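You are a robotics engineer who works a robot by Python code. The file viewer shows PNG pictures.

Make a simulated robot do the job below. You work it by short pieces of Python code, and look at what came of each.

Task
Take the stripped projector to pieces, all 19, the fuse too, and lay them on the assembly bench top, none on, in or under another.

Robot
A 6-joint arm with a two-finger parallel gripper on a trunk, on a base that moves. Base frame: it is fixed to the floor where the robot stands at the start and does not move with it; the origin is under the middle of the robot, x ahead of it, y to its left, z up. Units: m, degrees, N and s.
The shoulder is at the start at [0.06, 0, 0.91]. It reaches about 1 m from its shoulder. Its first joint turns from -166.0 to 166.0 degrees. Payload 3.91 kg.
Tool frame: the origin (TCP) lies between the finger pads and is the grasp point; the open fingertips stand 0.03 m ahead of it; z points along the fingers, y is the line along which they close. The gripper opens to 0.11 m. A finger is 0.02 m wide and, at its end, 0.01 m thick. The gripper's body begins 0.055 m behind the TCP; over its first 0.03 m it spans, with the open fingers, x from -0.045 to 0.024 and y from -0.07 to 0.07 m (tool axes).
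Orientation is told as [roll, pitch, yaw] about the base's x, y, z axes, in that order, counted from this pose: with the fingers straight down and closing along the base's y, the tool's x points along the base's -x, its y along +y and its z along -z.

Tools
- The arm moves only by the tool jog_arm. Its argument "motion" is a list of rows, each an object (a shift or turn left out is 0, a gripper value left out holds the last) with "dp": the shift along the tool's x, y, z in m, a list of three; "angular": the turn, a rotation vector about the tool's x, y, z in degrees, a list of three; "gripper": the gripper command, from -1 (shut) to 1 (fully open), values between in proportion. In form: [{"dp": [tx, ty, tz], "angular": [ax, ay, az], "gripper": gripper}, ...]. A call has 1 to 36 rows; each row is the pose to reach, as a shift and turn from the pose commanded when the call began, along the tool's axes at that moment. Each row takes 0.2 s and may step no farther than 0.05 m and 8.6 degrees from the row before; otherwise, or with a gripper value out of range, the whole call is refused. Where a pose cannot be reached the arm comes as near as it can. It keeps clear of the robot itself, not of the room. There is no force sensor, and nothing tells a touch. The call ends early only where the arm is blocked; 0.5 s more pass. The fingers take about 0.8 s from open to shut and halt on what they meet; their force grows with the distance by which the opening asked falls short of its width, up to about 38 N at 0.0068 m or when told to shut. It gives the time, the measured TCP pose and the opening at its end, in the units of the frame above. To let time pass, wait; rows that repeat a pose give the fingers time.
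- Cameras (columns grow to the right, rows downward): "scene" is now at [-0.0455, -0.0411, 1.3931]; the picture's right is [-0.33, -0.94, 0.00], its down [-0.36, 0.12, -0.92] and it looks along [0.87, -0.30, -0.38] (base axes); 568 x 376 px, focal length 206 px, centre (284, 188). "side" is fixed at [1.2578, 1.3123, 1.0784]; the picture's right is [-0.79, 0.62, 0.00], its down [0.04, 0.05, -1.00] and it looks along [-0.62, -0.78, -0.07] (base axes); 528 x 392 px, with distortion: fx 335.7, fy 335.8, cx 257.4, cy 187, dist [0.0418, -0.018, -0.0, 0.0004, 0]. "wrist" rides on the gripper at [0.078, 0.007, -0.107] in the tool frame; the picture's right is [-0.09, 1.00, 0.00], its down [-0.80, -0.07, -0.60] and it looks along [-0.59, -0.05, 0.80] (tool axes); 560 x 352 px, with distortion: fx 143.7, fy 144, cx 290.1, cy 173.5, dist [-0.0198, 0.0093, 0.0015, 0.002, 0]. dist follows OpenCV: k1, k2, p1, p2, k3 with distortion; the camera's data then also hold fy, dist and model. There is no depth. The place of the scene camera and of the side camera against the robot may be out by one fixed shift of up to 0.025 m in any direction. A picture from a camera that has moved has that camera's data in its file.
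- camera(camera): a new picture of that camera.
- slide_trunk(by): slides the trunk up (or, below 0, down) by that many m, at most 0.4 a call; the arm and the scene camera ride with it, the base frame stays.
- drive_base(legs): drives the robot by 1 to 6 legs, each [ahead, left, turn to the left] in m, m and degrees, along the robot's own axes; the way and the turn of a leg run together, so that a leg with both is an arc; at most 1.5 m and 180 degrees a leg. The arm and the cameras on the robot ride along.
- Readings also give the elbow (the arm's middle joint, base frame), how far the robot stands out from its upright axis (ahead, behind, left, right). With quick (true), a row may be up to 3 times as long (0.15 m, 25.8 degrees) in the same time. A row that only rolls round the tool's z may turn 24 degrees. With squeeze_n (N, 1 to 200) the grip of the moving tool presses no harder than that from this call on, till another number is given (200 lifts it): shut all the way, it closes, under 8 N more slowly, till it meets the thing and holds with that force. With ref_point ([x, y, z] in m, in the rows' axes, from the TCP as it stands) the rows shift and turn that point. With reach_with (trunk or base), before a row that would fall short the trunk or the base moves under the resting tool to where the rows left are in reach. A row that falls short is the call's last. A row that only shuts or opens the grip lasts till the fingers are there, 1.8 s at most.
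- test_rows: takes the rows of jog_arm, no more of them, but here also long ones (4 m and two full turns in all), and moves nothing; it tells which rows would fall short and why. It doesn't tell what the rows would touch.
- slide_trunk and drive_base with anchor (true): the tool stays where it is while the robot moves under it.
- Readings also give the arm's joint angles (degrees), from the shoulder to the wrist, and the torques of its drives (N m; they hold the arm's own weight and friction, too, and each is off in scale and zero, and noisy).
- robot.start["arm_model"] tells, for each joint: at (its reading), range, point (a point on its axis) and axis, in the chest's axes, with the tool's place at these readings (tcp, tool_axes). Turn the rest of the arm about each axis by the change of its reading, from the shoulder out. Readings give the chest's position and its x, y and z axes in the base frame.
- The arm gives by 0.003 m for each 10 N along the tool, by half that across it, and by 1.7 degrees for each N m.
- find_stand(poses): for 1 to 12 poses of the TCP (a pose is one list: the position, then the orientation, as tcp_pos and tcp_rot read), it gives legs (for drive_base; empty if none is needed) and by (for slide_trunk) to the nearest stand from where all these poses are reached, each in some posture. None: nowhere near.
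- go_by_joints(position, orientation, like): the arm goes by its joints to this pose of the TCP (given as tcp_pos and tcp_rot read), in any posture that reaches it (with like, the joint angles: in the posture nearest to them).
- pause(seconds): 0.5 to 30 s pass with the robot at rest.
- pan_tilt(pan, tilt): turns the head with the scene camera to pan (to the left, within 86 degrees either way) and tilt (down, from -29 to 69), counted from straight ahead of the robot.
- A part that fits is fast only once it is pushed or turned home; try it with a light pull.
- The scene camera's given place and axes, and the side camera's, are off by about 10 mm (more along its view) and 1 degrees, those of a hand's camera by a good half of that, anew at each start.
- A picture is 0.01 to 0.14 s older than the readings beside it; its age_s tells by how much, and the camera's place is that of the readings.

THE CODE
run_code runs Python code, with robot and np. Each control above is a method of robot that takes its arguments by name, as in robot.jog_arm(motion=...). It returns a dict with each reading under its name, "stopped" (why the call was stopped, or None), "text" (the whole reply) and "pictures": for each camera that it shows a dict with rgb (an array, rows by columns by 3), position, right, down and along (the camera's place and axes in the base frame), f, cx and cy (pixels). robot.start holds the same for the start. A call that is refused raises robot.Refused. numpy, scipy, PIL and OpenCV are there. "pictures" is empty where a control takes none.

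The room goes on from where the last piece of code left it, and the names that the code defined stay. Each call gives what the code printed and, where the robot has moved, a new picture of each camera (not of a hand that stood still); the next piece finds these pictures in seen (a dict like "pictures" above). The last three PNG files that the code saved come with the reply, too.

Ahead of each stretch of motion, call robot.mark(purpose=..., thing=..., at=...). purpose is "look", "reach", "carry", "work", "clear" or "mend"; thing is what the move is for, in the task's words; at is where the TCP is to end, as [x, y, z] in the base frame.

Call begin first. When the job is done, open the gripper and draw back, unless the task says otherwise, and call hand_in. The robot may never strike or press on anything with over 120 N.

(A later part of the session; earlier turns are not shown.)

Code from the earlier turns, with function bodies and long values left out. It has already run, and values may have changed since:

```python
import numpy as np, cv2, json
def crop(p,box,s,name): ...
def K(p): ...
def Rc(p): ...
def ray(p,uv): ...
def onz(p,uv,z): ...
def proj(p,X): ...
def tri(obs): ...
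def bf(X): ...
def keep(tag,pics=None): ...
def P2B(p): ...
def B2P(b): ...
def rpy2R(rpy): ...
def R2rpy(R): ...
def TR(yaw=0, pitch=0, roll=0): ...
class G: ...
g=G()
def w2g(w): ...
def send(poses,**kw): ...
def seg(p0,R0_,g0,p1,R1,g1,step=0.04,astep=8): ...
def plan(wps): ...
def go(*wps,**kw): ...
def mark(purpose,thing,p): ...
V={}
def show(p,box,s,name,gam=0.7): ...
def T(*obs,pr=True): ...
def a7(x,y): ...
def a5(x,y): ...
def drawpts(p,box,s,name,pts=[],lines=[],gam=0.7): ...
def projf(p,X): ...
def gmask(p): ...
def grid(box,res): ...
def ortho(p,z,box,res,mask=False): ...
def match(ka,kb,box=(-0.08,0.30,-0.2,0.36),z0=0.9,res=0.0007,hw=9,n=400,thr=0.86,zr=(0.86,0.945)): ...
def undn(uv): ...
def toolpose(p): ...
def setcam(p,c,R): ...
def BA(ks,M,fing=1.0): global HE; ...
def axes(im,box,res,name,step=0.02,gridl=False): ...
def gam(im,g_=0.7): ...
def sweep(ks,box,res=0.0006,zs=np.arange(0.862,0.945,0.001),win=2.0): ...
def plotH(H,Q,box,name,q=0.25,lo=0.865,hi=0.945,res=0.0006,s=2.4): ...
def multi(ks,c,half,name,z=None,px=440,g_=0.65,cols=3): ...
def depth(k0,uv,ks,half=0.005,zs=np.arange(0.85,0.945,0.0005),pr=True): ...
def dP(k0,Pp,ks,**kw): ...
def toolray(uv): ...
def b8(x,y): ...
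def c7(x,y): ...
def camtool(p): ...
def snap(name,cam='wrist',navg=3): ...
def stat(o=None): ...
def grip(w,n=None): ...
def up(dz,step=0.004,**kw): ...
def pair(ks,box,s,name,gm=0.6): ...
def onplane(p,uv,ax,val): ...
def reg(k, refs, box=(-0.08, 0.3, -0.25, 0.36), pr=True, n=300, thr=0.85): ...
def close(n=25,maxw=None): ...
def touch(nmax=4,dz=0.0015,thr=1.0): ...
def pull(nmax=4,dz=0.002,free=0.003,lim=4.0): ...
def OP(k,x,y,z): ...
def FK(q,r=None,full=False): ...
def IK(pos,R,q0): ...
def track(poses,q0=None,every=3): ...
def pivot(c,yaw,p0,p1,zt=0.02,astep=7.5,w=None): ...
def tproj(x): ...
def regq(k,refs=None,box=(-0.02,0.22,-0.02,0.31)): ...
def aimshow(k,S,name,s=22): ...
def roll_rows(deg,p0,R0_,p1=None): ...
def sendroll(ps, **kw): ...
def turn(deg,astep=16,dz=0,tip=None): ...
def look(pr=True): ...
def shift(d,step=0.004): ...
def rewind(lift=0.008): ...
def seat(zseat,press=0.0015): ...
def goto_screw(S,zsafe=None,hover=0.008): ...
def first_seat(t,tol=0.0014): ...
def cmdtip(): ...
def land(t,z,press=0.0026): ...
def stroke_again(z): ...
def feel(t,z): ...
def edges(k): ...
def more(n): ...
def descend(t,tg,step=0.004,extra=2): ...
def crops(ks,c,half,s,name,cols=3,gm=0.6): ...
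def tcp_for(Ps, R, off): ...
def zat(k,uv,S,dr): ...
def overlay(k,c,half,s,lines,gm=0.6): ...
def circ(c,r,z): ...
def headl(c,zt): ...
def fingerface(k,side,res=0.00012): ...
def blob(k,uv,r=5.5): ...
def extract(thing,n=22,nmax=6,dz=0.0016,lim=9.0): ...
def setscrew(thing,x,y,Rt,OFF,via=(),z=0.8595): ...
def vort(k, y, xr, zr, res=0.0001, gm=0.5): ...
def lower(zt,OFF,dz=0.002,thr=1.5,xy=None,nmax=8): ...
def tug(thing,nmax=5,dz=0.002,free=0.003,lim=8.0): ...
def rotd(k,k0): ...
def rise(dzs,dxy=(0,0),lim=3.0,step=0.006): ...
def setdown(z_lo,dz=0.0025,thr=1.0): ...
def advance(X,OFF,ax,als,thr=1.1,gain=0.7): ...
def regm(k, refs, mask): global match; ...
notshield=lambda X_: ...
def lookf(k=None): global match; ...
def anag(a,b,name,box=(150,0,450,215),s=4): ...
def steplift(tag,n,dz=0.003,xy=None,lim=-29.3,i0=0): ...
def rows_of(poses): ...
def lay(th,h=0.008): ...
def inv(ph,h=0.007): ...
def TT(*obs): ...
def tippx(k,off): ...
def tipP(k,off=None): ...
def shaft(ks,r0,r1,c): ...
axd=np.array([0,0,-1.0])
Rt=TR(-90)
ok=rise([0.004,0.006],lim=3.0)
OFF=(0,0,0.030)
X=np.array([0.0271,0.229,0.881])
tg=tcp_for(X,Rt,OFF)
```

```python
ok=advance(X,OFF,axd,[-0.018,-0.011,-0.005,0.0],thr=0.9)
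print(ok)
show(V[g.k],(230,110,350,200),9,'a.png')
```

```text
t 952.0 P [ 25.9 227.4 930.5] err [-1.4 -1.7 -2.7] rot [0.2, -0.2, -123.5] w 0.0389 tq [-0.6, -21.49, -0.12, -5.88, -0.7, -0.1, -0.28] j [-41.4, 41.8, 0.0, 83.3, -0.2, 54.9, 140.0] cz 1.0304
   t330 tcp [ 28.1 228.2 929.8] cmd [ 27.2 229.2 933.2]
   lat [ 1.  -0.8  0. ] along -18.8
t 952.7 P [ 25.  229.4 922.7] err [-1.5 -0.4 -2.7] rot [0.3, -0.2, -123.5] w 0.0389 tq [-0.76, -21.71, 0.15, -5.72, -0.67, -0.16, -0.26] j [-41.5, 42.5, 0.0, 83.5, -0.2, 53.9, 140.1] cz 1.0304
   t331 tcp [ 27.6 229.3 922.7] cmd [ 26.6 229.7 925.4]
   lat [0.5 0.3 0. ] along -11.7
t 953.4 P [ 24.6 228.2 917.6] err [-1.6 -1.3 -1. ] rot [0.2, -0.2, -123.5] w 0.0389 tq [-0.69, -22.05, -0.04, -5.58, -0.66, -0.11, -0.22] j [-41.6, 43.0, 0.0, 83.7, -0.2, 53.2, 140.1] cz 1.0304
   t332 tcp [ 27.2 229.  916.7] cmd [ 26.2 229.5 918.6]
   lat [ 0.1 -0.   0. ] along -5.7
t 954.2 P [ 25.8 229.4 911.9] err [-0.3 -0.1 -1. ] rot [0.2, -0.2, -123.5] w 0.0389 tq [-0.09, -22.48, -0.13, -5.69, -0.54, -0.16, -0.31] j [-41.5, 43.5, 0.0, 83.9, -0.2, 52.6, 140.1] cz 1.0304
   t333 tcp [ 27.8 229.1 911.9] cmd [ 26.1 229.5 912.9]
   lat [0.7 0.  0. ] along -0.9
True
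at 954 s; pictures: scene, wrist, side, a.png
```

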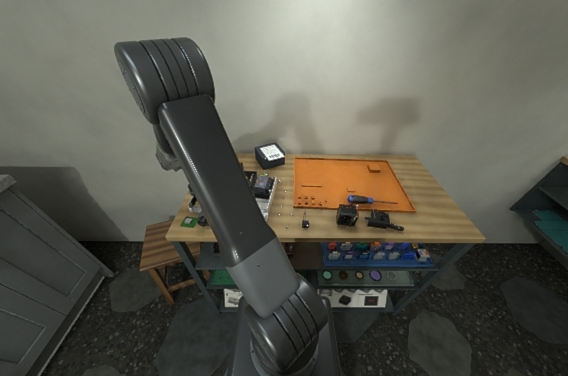

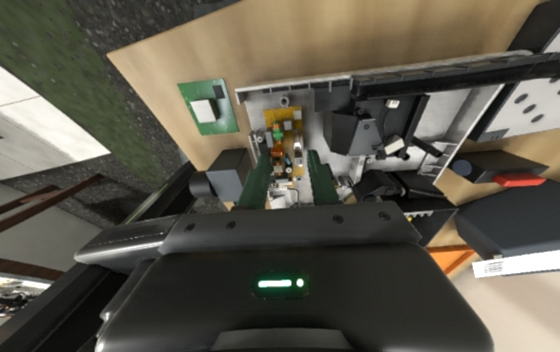

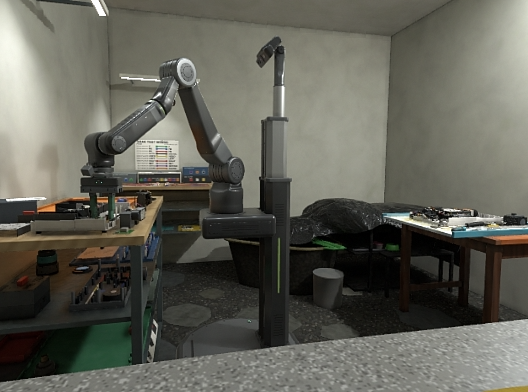

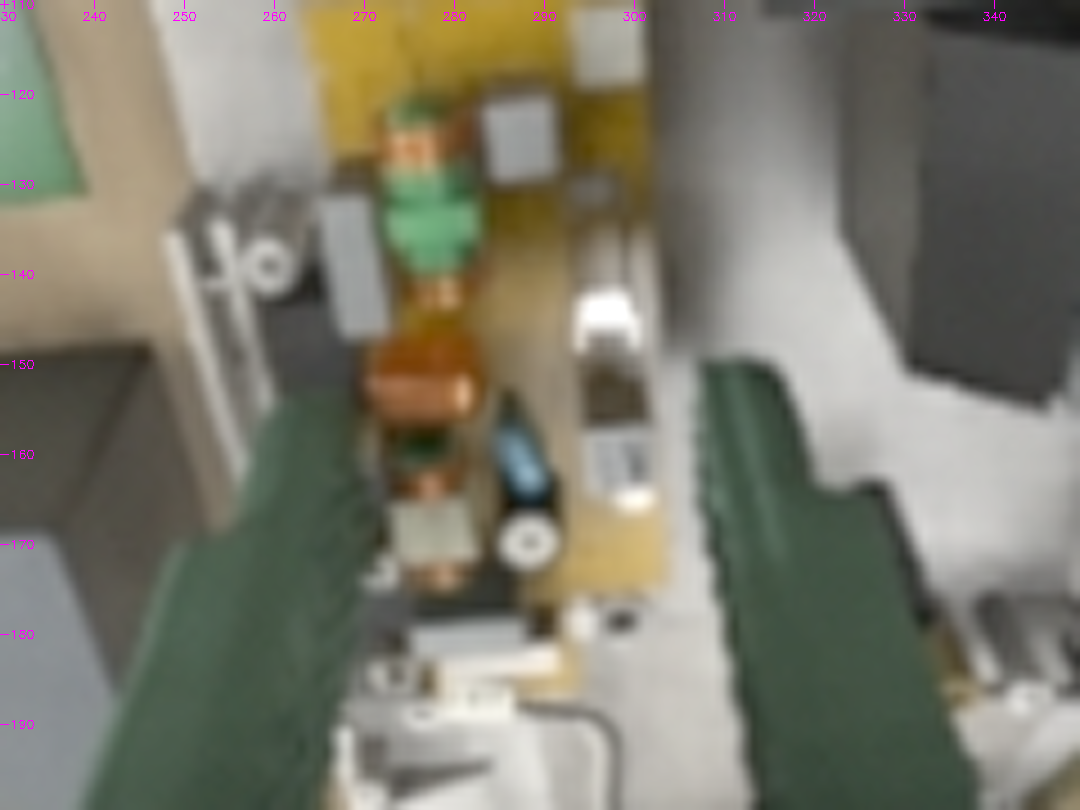

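```python
close(200,0.034)
lookf('n0')
mark('work','mains board',(0.027,0.2299,0.93))
steplift('n',4,dz=0.003,xy=(0.027,0.2299),lim=-28.5,i0=1)
pair(['n0',g.k],(240,90,330,200),7,'a.png')
```

```text
t 954.9 P [ 25.3 229.6 912.1] err [-0.8  0.  -0.8] rot [0.0, -0.2, -123.5] w 0.0312 tq [-0.03, -22.57, 0.0, -5.82, -0.81, -0.34, -0.3] j [-41.5, 43.5, 0.0, 83.8, -0.2, 52.7, 140.0] cz 1.0304
   n0 tcp [ 27.  229.1 912.1] cmd [ 26.1 229.5 912.9]
t 955.4 P [ 26.3 228.3 915. ] err [ 0.3 -1.7 -0.9] rot [0.1, -0.2, -123.6] w 0.0312 tq [-0.96, -21.68, 0.24, -5.73, -0.75, -0.01, -0.21] j [-41.5, 43.2, 0.0, 83.8, -0.2, 53.0, 140.1] cz 1.0304
   n1 tcp [ 27.4 228.6 914.7] cmd [ 26.1 230.  915.9]
t 955.9 P [ 24.9 229.5 917.7] err [-1.  -1.3 -1.2] rot [0.1, -0.2, -123.6] w 0.0312 tq [-0.72, -21.95, 0.05, -6.17, -0.61, 0.01, -0.25] j [-41.6, 43.0, 0.0, 83.6, -0.3, 53.4, 140.2] cz 1.0304
   n2 tcp [ 26.9 229.9 917.8] cmd [ 25.9 230.8 918.9]
t 956.6 P [ 23.5 230.6 920.7] err [-2.4 -0.3 -1.2] rot [0.1, -0.2, -123.6] w 0.0312 tq [-1.15, -22.37, 0.06, -6.28, -0.72, 0.08, -0.25] j [-41.7, 42.7, 0.0, 83.7, -0.3, 53.6, 140.3] cz 1.0304
   n3 tcp [ 25.8 229.7 919.7] cmd [ 25.9 230.8 921.9]
t 957.0 P [ 25.7 229.2 925.4] err [-1.  -1.8  0.5] rot [0.1, -0.2, -123.6] w 0.0312 tq [-0.55, -21.95, -0.03, -6.18, -0.58, 0.01, -0.28] j [-41.6, 42.5, 0.0, 83.3, -0.2, 54.2, 140.1] cz 1.0304
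   n4 tcp [ 27.7 230.  923.5] cmd [ 26.6 231.  924.9]
at 957 s; pictures: scene, wrist, side, a.png
```

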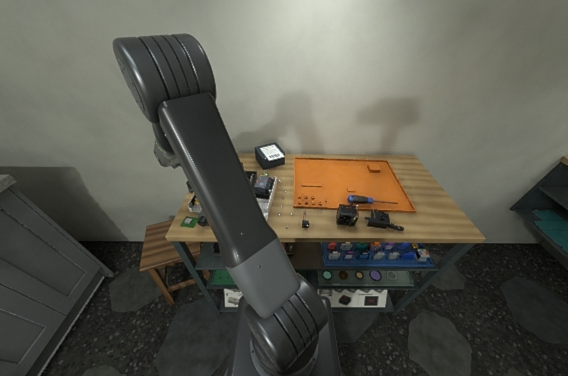

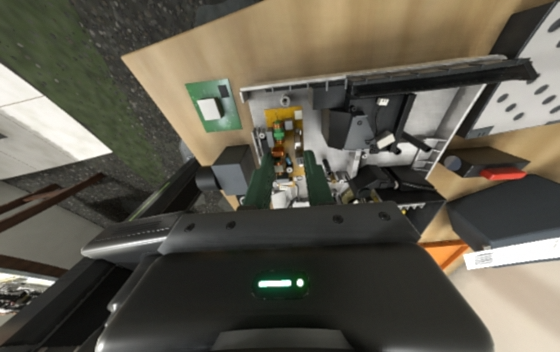

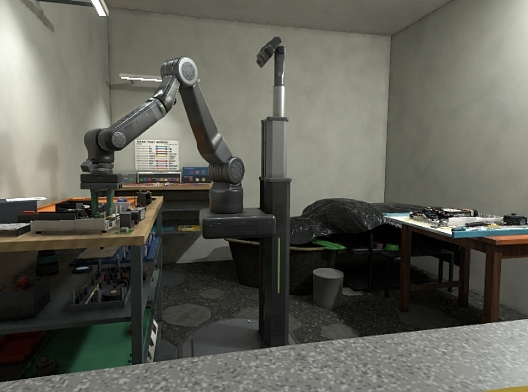

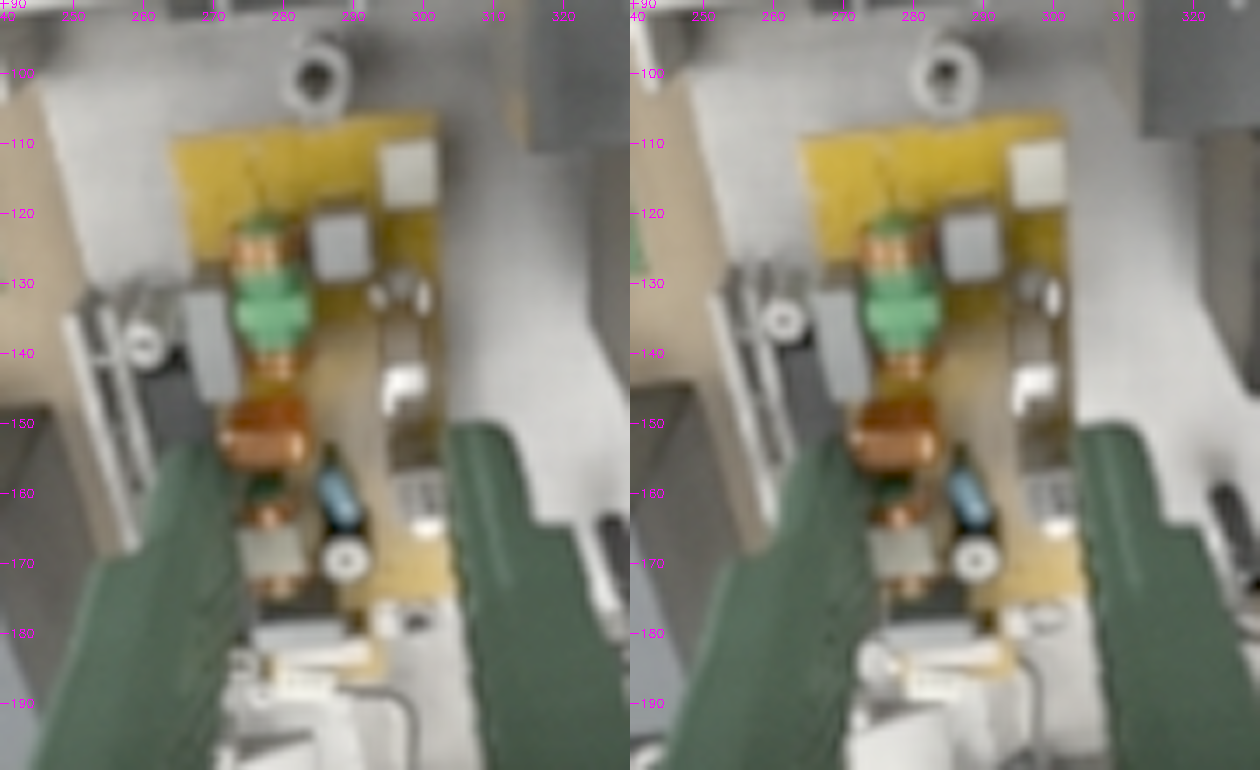

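```python
snap('n4c','scene')
multi(['i8','i6','st'],(0.03,-0.19,0.852),0.13,'a.png',px=480,g_=0.9)
```

```text
at 957 s; pictures: a.png
```

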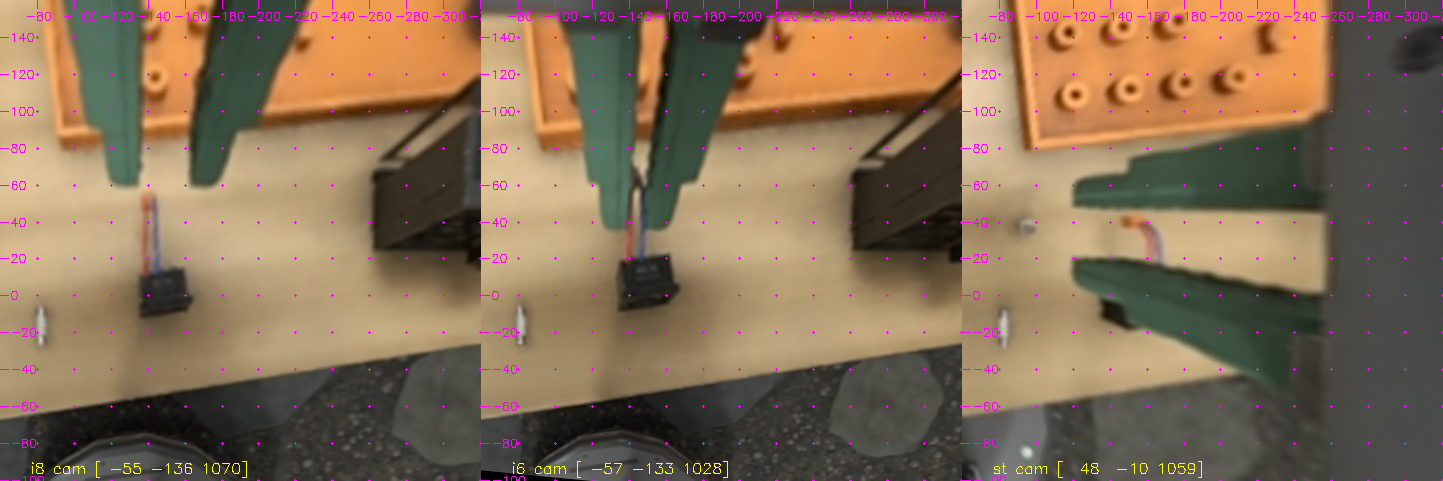

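```python
tg=np.array([0.036,-0.210,0.889]);mark('carry','mains board',tg)
ok=rise([0.006,0.008,0.010],lim=3.0)
snap('n5')
if ok:
    b0=B2P(g.pos)
    go({'p':b0+[0,0,0.02],'step':0.02},{'p':(0.028,0.21,0.995)})
    snap('n6')
    go({'p':(0.034,-0.16,0.99),'R':TR(0)},{'p':tg+[0,0,0.075]},{'p':tg+[0,0,0.035],'step':0.02},{'p':tg+[0,0,0.016],'step':0.008})
    snap('n7')
    pair(['n5','n7'],(230,80,350,200),6,'a.png')
    multi(['n7'],(0.03,-0.21,0.868),0.09,'b.png',px=600,g_=0.9,cols=1)
```

```text
t 957.7 P [ 25.5 230.1 928.3] err [-1.1 -0.9 -2.6] rot [0.1, -0.2, -123.6] w 0.0312 tq [-0.96, -22.09, -0.04, -6.31, -0.77, 0.09, -0.19] j [-41.6, 42.0, 0.0, 83.1, -0.3, 54.9, 140.2] cz 1.0304
t 958.5 P [ 24.1 229.1 937. ] err [-2.5 -1.8 -1.9] rot [0.1, -0.2, -123.6] w 0.0312 tq [-0.89, -21.23, -0.1, -6.43, -0.8, 0.05, -0.22] j [-41.7, 41.2, 0.0, 83.0, -0.3, 55.7, 140.3] cz 1.0304
t 959.2 P [ 25.5 230.5 947.4] err [-1.1 -0.4 -1.5] rot [0.1, -0.2, -123.6] w 0.0312 tq [-0.81, -21.27, -0.16, -6.64, -0.69, 0.01, -0.26] j [-41.6, 40.4, 0.0, 82.4, -0.3, 57.3, 140.2] cz 1.0304
t 960.1 P [ 26.1 208.3 995. ] err [-1.9 -1.7  0. ] rot [0.1, -0.2, -123.6] w 0.0312 tq [-1.17, -19.97, -0.04, -7.28, -0.87, 0.02, -0.19] j [-40.1, 35.0, 0.0, 82.4, -0.2, 62.6, 138.6] cz 1.0304
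t 964.9 P [  33.4 -210.5  905.2] err [-2.6 -0.5  0.2] rot [0.0, 0.1, -33.7] w 0.0308 tq [-0.7, -16.93, 0.06, -4.12, -0.53, -0.01, -0.24] j [11.6, 33.5, 0.0, 105.6, 0.0, 41.0, -3.1] cz 1.0307
at 965 s; pictures: scene, wrist, side, a.png, b.png
```

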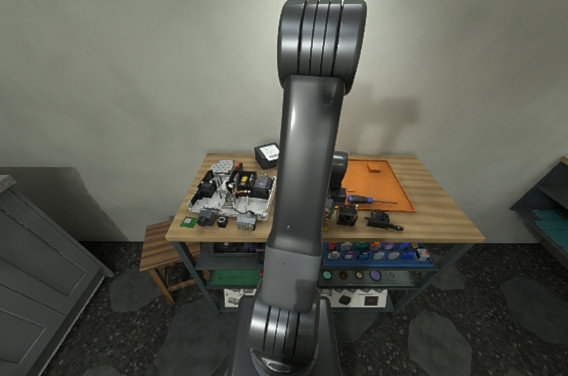

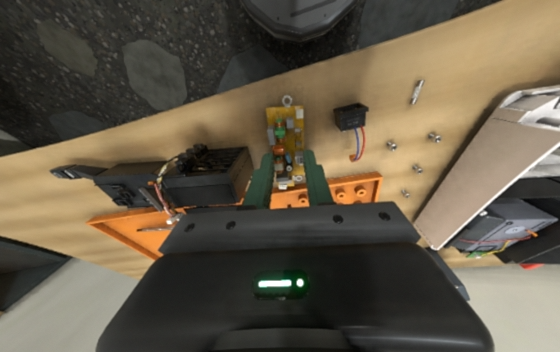

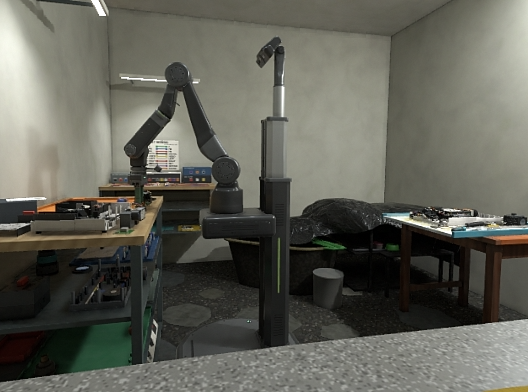

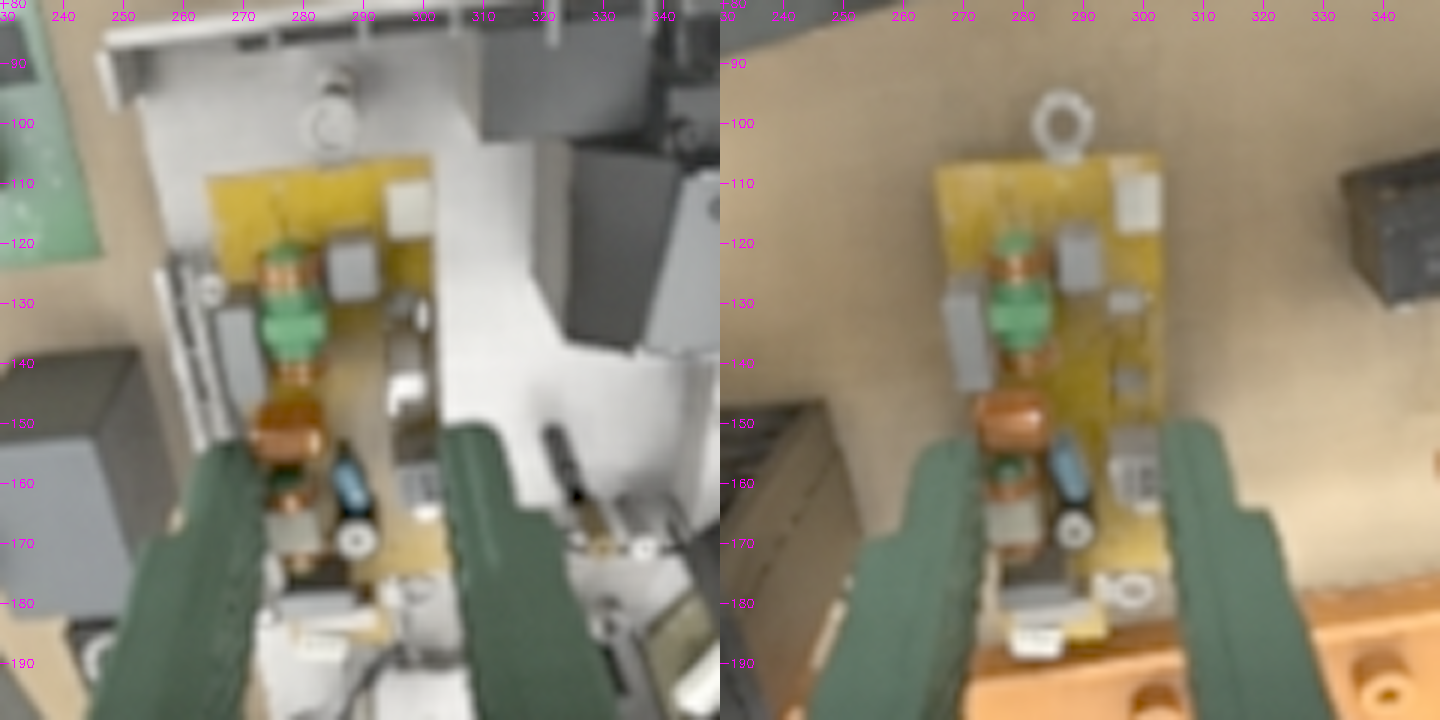

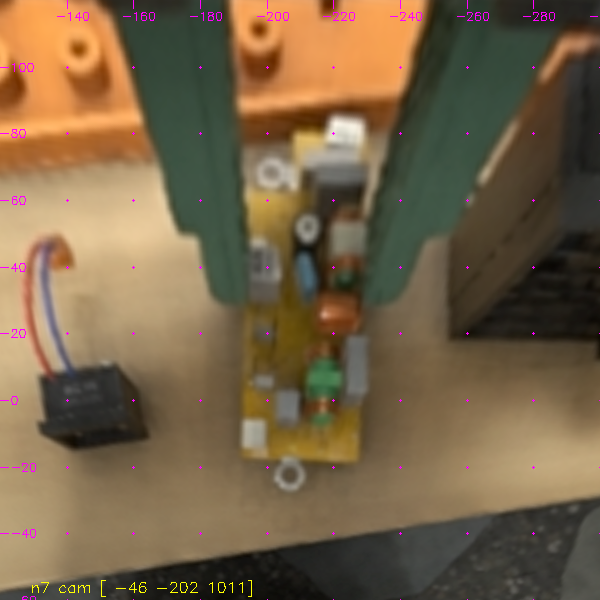

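```python
shift([-0.001,0,-0.008],step=0.004)
ok=setdown(0.884,dz=0.0025,thr=0.9);print(ok)
snap('n8')
pair(['n7','n8'],(230,80,350,200),6,'a.png')
```

```text
t 965.9 P [  32.6 -210.6  895.4] err [-2.4 -0.6 -1.6] rot [0.1, 0.2, -33.7] w 0.0308 tq [-0.97, -17.46, -0.28, -4.17, -0.48, 0.02, -0.24] j [11.5, 34.7, 0.0, 105.9, 0.1, 39.5, -3.0] cz 1.0307
t 966.3 P [  31.8 -211.9  893.3] err [-3.2 -1.9 -1.2] rot [0.1, 0.1, -33.7] w 0.0308 tq [-0.42, -17.3, 0.05, -3.99, -0.5, -0.07, -0.28] j [11.6, 35.0, 0.0, 106.1, 0.1, 39.0, -3.1] cz 1.0307
t 966.8 P [  32.1 -212.   890. ] err [-2.9 -2.  -2. ] rot [0.1, 0.2, -33.7] w 0.0308 tq [-0.52, -17.28, 0.03, -3.85, -0.48, -0.08, -0.26] j [11.6, 35.5, 0.0, 106.0, 0.1, 38.6, -3.1] cz 1.0307
t 967.3 P [  32.2 -211.1  888.6] err [-2.8 -1.1 -0.9] rot [-0.1, 0.5, -33.6] w 0.0308 tq [-1.01, -17.07, 0.08, -3.64, -0.26, -0.36, -0.2] j [11.5, 35.8, 0.0, 105.9, 0.0, 38.7, -3.0] cz 1.0308
t 967.7 P [  32.2 -211.1  888.6] err [-2.8 -1.1  1.6] rot [-0.1, 0.4, -33.6] w 0.0308 tq [-1.26, -13.2, -0.43, -2.16, 0.18, 0.01, -0.21] j [11.4, 35.8, 0.0, 105.9, -0.1, 38.6, -2.9] cz 1.0309
True
at 968 s; pictures: scene, wrist, side, a.png
```

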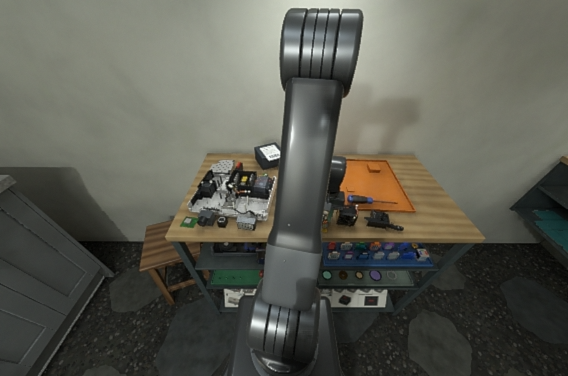

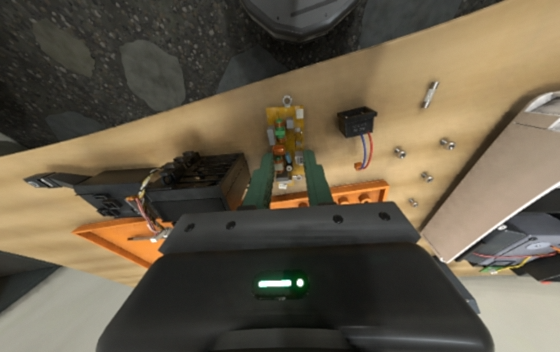

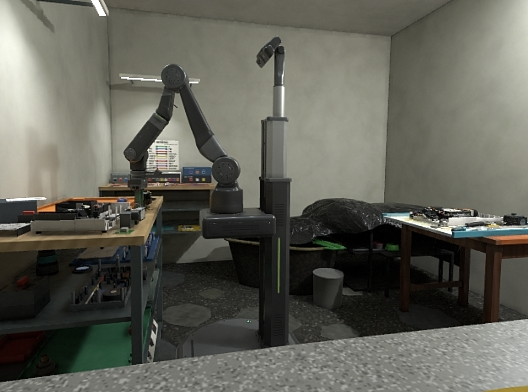

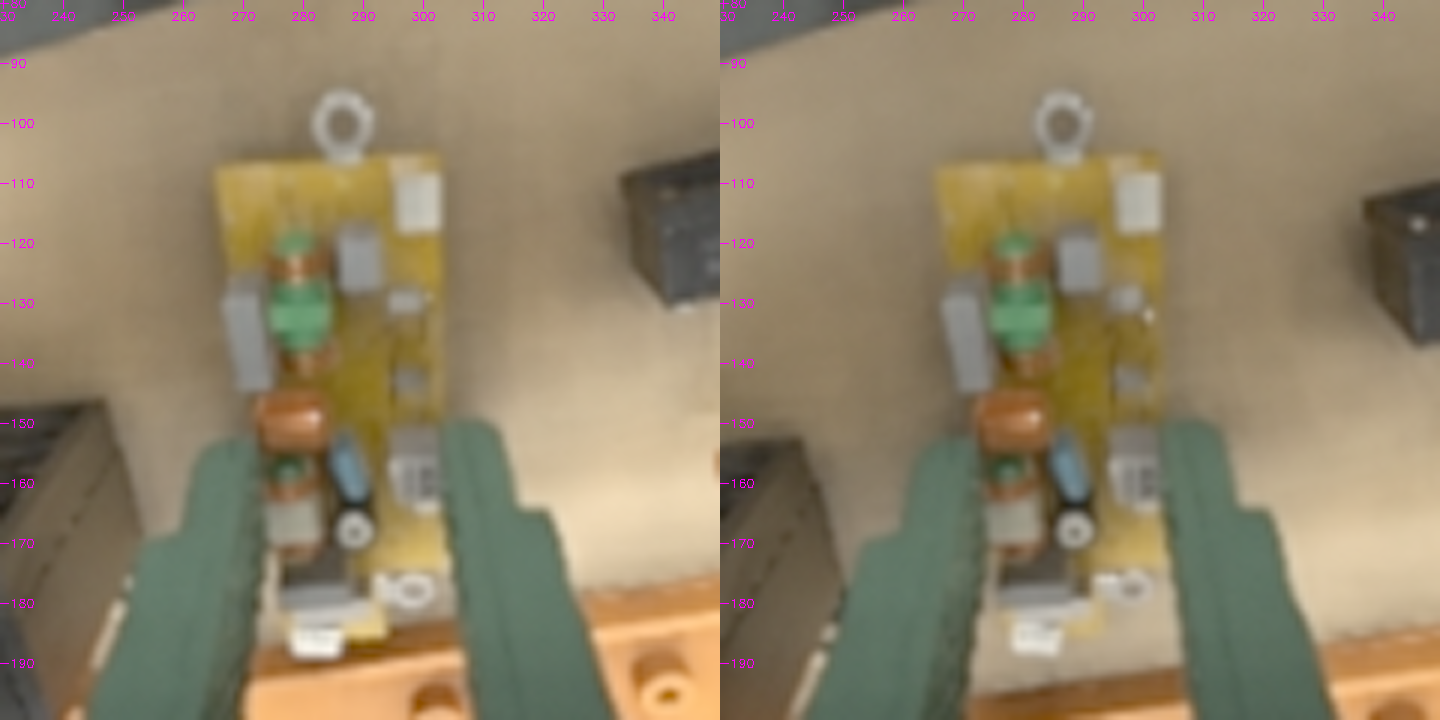

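```python
mark('clear','mains board',B2P(g.pos)+[0,0,0.11])
grip(0.042,200)
b0=B2P(g.pos)
go({'p':b0+[0,0,0.02],'step':0.015},{'p':b0+[0,0,0.11]})
snap('n9');snap('n9c','scene',6)
show(V['n9c'],(175,145,295,240),10,'a.png')
show(V['n6'],(150,40,450,215),4.6,'b.png')
show(V['n9'],(150,40,450,215),4.6,'c.png')
```

```text
t 968.5 P [  33.3 -210.6  887. ] err [-1.7 -0.6 -0. ] rot [0.0, 0.0, -33.7] w 0.042 tq [-0.35, -17.75, -0.11, -3.41, -0.36, -0.09, -0.3] j [11.4, 36.0, 0.0, 106.3, 0.1, 37.6, -3.0] cz 1.0306
t 970.0 P [  31.8 -211.   994.4] err [-3.2 -1.  -2.6] rot [0.0, -0.1, -33.7] w 0.042 tq [-0.74, -14.43, -0.13, -6.16, -0.73, -0.04, -0.24] j [11.7, 23.2, 0.0, 101.2, 0.1, 55.4, -3.3] cz 1.0307
at 970 s; pictures: scene, wrist, side, a.png, b.png, c.png
```

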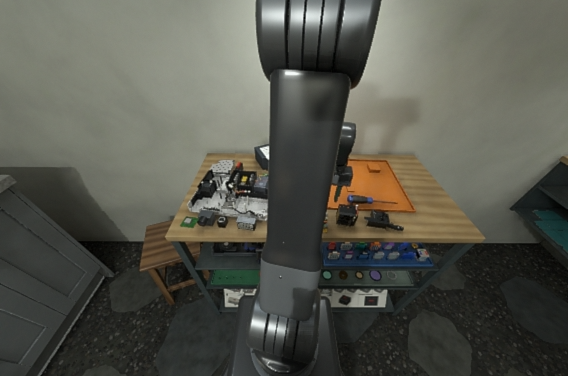

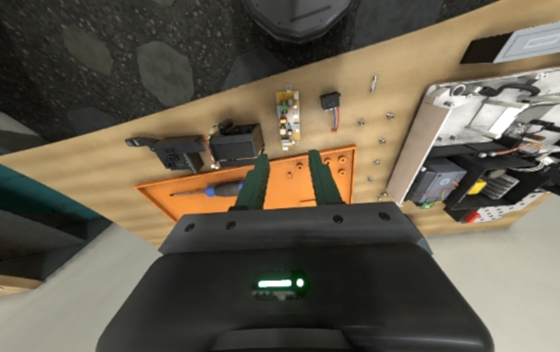

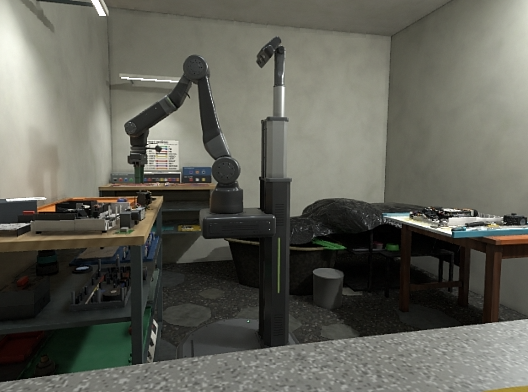

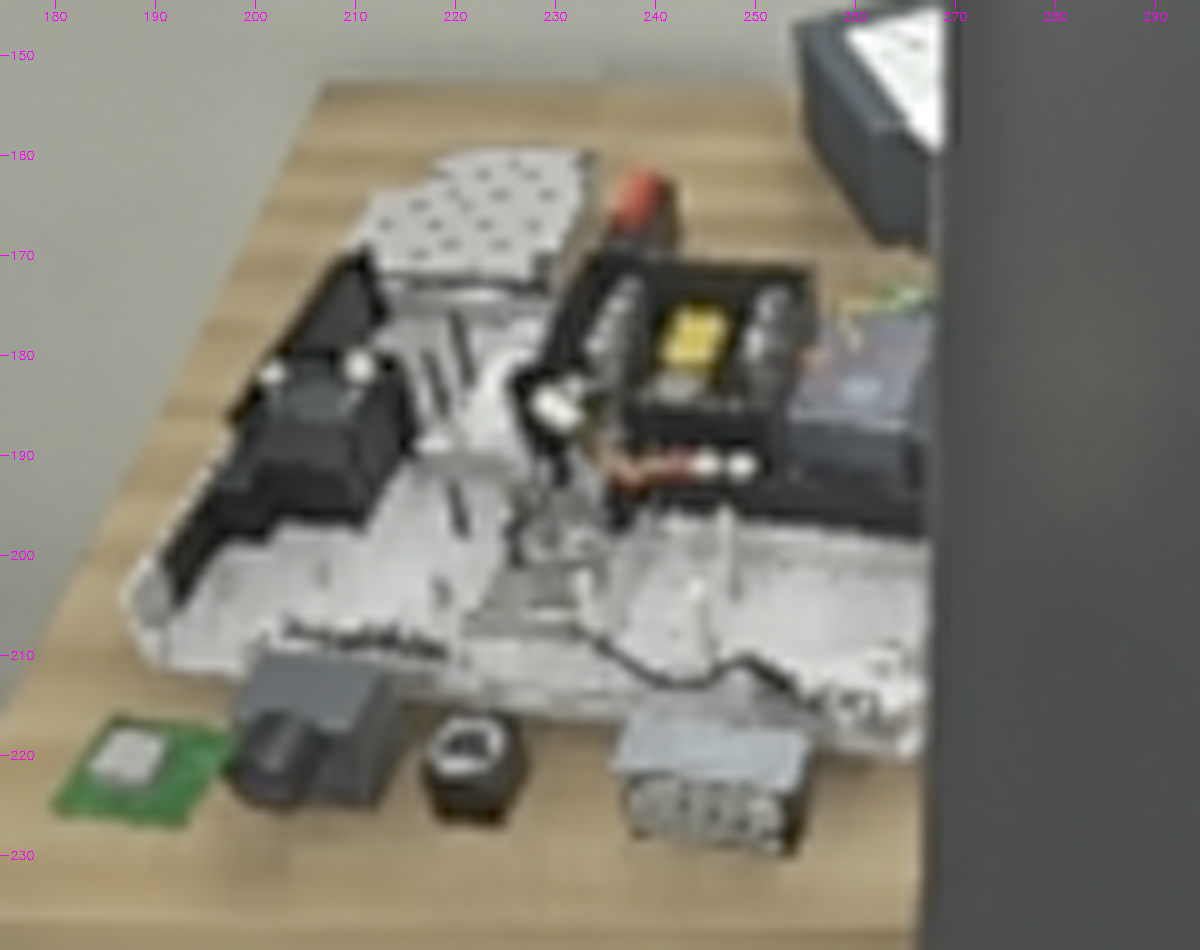

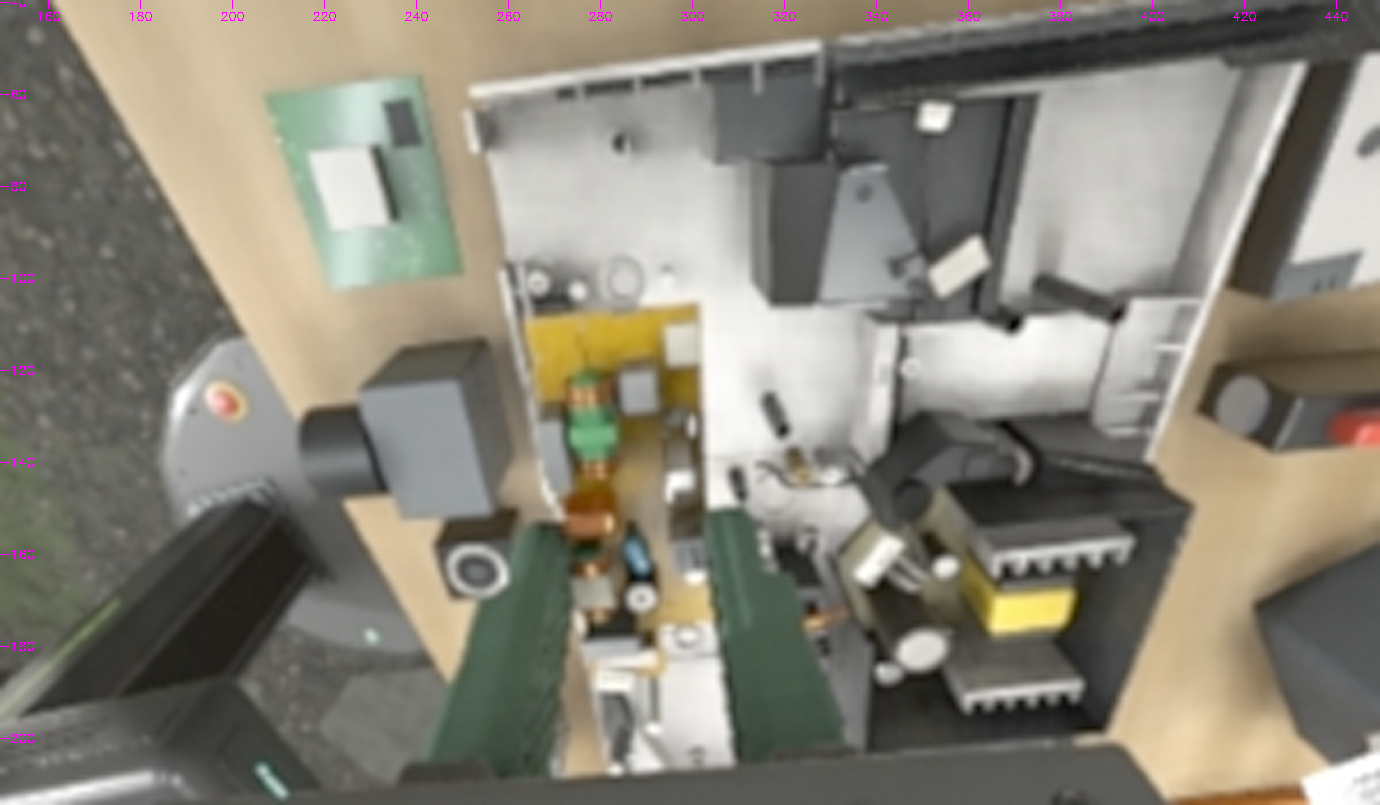

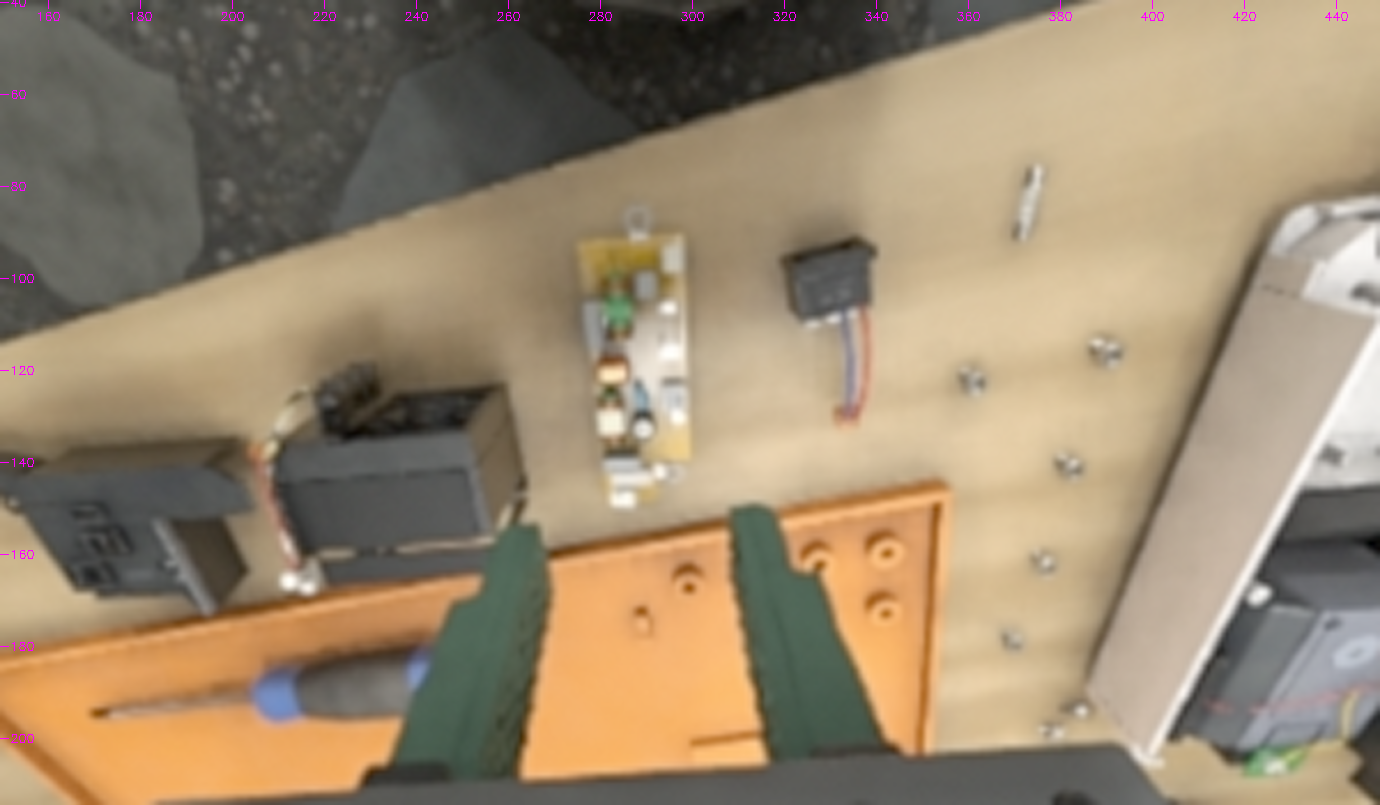

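```python
for k,p in V.items():
    if 'tcp' in p and not (k[0]=='t' and k[1:].isdigit()):
        c=B2P(p['position'])*1000
        if c[2]>1060: print(k,c.round().astype(int),'t',p['r']['time_s'] if 'r' in p else None,'yaw',round(p['rot'][2]+33.6),end=' | ')
```

```text
w1 [  78  224 1249] t None yaw 5 | w2 [ 107  217 1128] t None yaw 0 | w2b [ 111  216 1130] t None yaw 0 | w3 [  26  247 1101] t None yaw 0 | w4 [  32   87 1100] t None yaw 0 | w5 [ 128   67 1101] t None yaw 0 | l1 [  69  220 1071] t 11.6 yaw 0 | l4 [  75  220 1130] t 16.3 yaw 0 | l6 [ 191  198 1094] t 21.1 yaw 0 | p1 [ 256  155 1121] t 638.9 yaw -85 | p2 [ 268    6 1075] t 641.6 yaw -90 | m4 [  76  266 1063] t 625.2 yaw 0 | k2 [  71  266 1062] t 614.0 yaw 0 | k3 [  71  266 1069] t 615.1 yaw 0 | k4 [  72  266 1145] t 619.1 yaw 0 | k5 [  74  266 1146] t 619.1 yaw 0 | v1 [ 146 -201 1095] t 70.6 yaw -83 | e1 [  -7  212 1200] t 96.3 yaw 0 | e2 [  43  277 1201] t 97.4 yaw -60 | e3 [ 123  268 1201] t 98.6 yaw -120 | e4 [ 119  266 1167] t 99.6 yaw -120 | e5 [ 118  268 1163] t 101.6 yaw -120 | e60 [  54  279 1162] t 103.2 yaw -70 | e61 [  -5  205 1161] t 105.3 yaw 5 | e62 [  88  126 1163] t 108.2 yaw 105 | e63 [ 145  236 1163] t 111.1 yaw 210 | e7 [ 145  237 1173] t 112.0 yaw 210 | e8 [ 120  268 1165] t 116.5 yaw -120 | e9 [  13  152 1165] t 119.1 yaw 45 | e10 [ 145  235 1166] t 121.8 yaw 210 | s4 [ 141  115 1097] t 688.4 yaw 90 | s7 [  -3  -98 1062] t 454.5 yaw 40 | f1 [ 150  136 1096] t 478.2 yaw 90 | g3 [  49 -505 1079] t 500.3 yaw 88 | u3 [  54  142 1096] t 700.7 yaw 0 | h1 [ 141   57 1110] t 546.2 yaw 92 | q2 [ 262  -27 1072] t 659.8 yaw -90 | h3 [ 193  271 1083] t 555.3 yaw 6 | h4 [ 132  197 1095] t 556.3 yaw 4 | h5 [  73  133 1095] t 557.3 yaw 2 | i5 [ -53  299 1066] t 920.0 yaw -10 | n6 [  34  289 1100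] t 960.1 yaw -90 | n9 [ -48 -203 1100] t 970.0 yaw 0 | n10 [  74  267 1101] t 631.6 yaw 0 | n11 [  76  267 1107] t 632.3 yaw 0 | n12 [  76  266 1112] t 633.2 yaw 0 | n13 [  76  265 1116] t 633.9 yaw 0 | n14 [  76  268 1121] t 634.5 yaw 0 | n15 [  76  267 1126] t 635.4 yaw 0 | p6 [ 273  -58 1118] t 650.4 yaw -90 | p7 [ 273   97 1076] t 652.0 yaw -90 | q4 [ 257  -36 1147] t 664.3 yaw -90 | q5 [  46 -144 1109] t 671.1 yaw -80 | r1 [  96  213 1100] t 674.8 yaw 0 | r2 [  55  265 1090] t 675.7 yaw 0 | e20 [ -42  189 1203] t 717.6 yaw 0 | i8 [ -55 -136 1070] t 928.0 yaw 0 |
at 970 s; pictures: none, as the robot has not moved
```

```python
show(V['r1'],(130,20,420,215),5,'a.png',0.6)
show(V['u3'],(130,20,420,215),5,'b.png',0.6)
show(V['s4'],(130,20,420,215),5,'c.png',0.6)
```

```text
at 970 s; pictures: a.png, b.png, c.png
```

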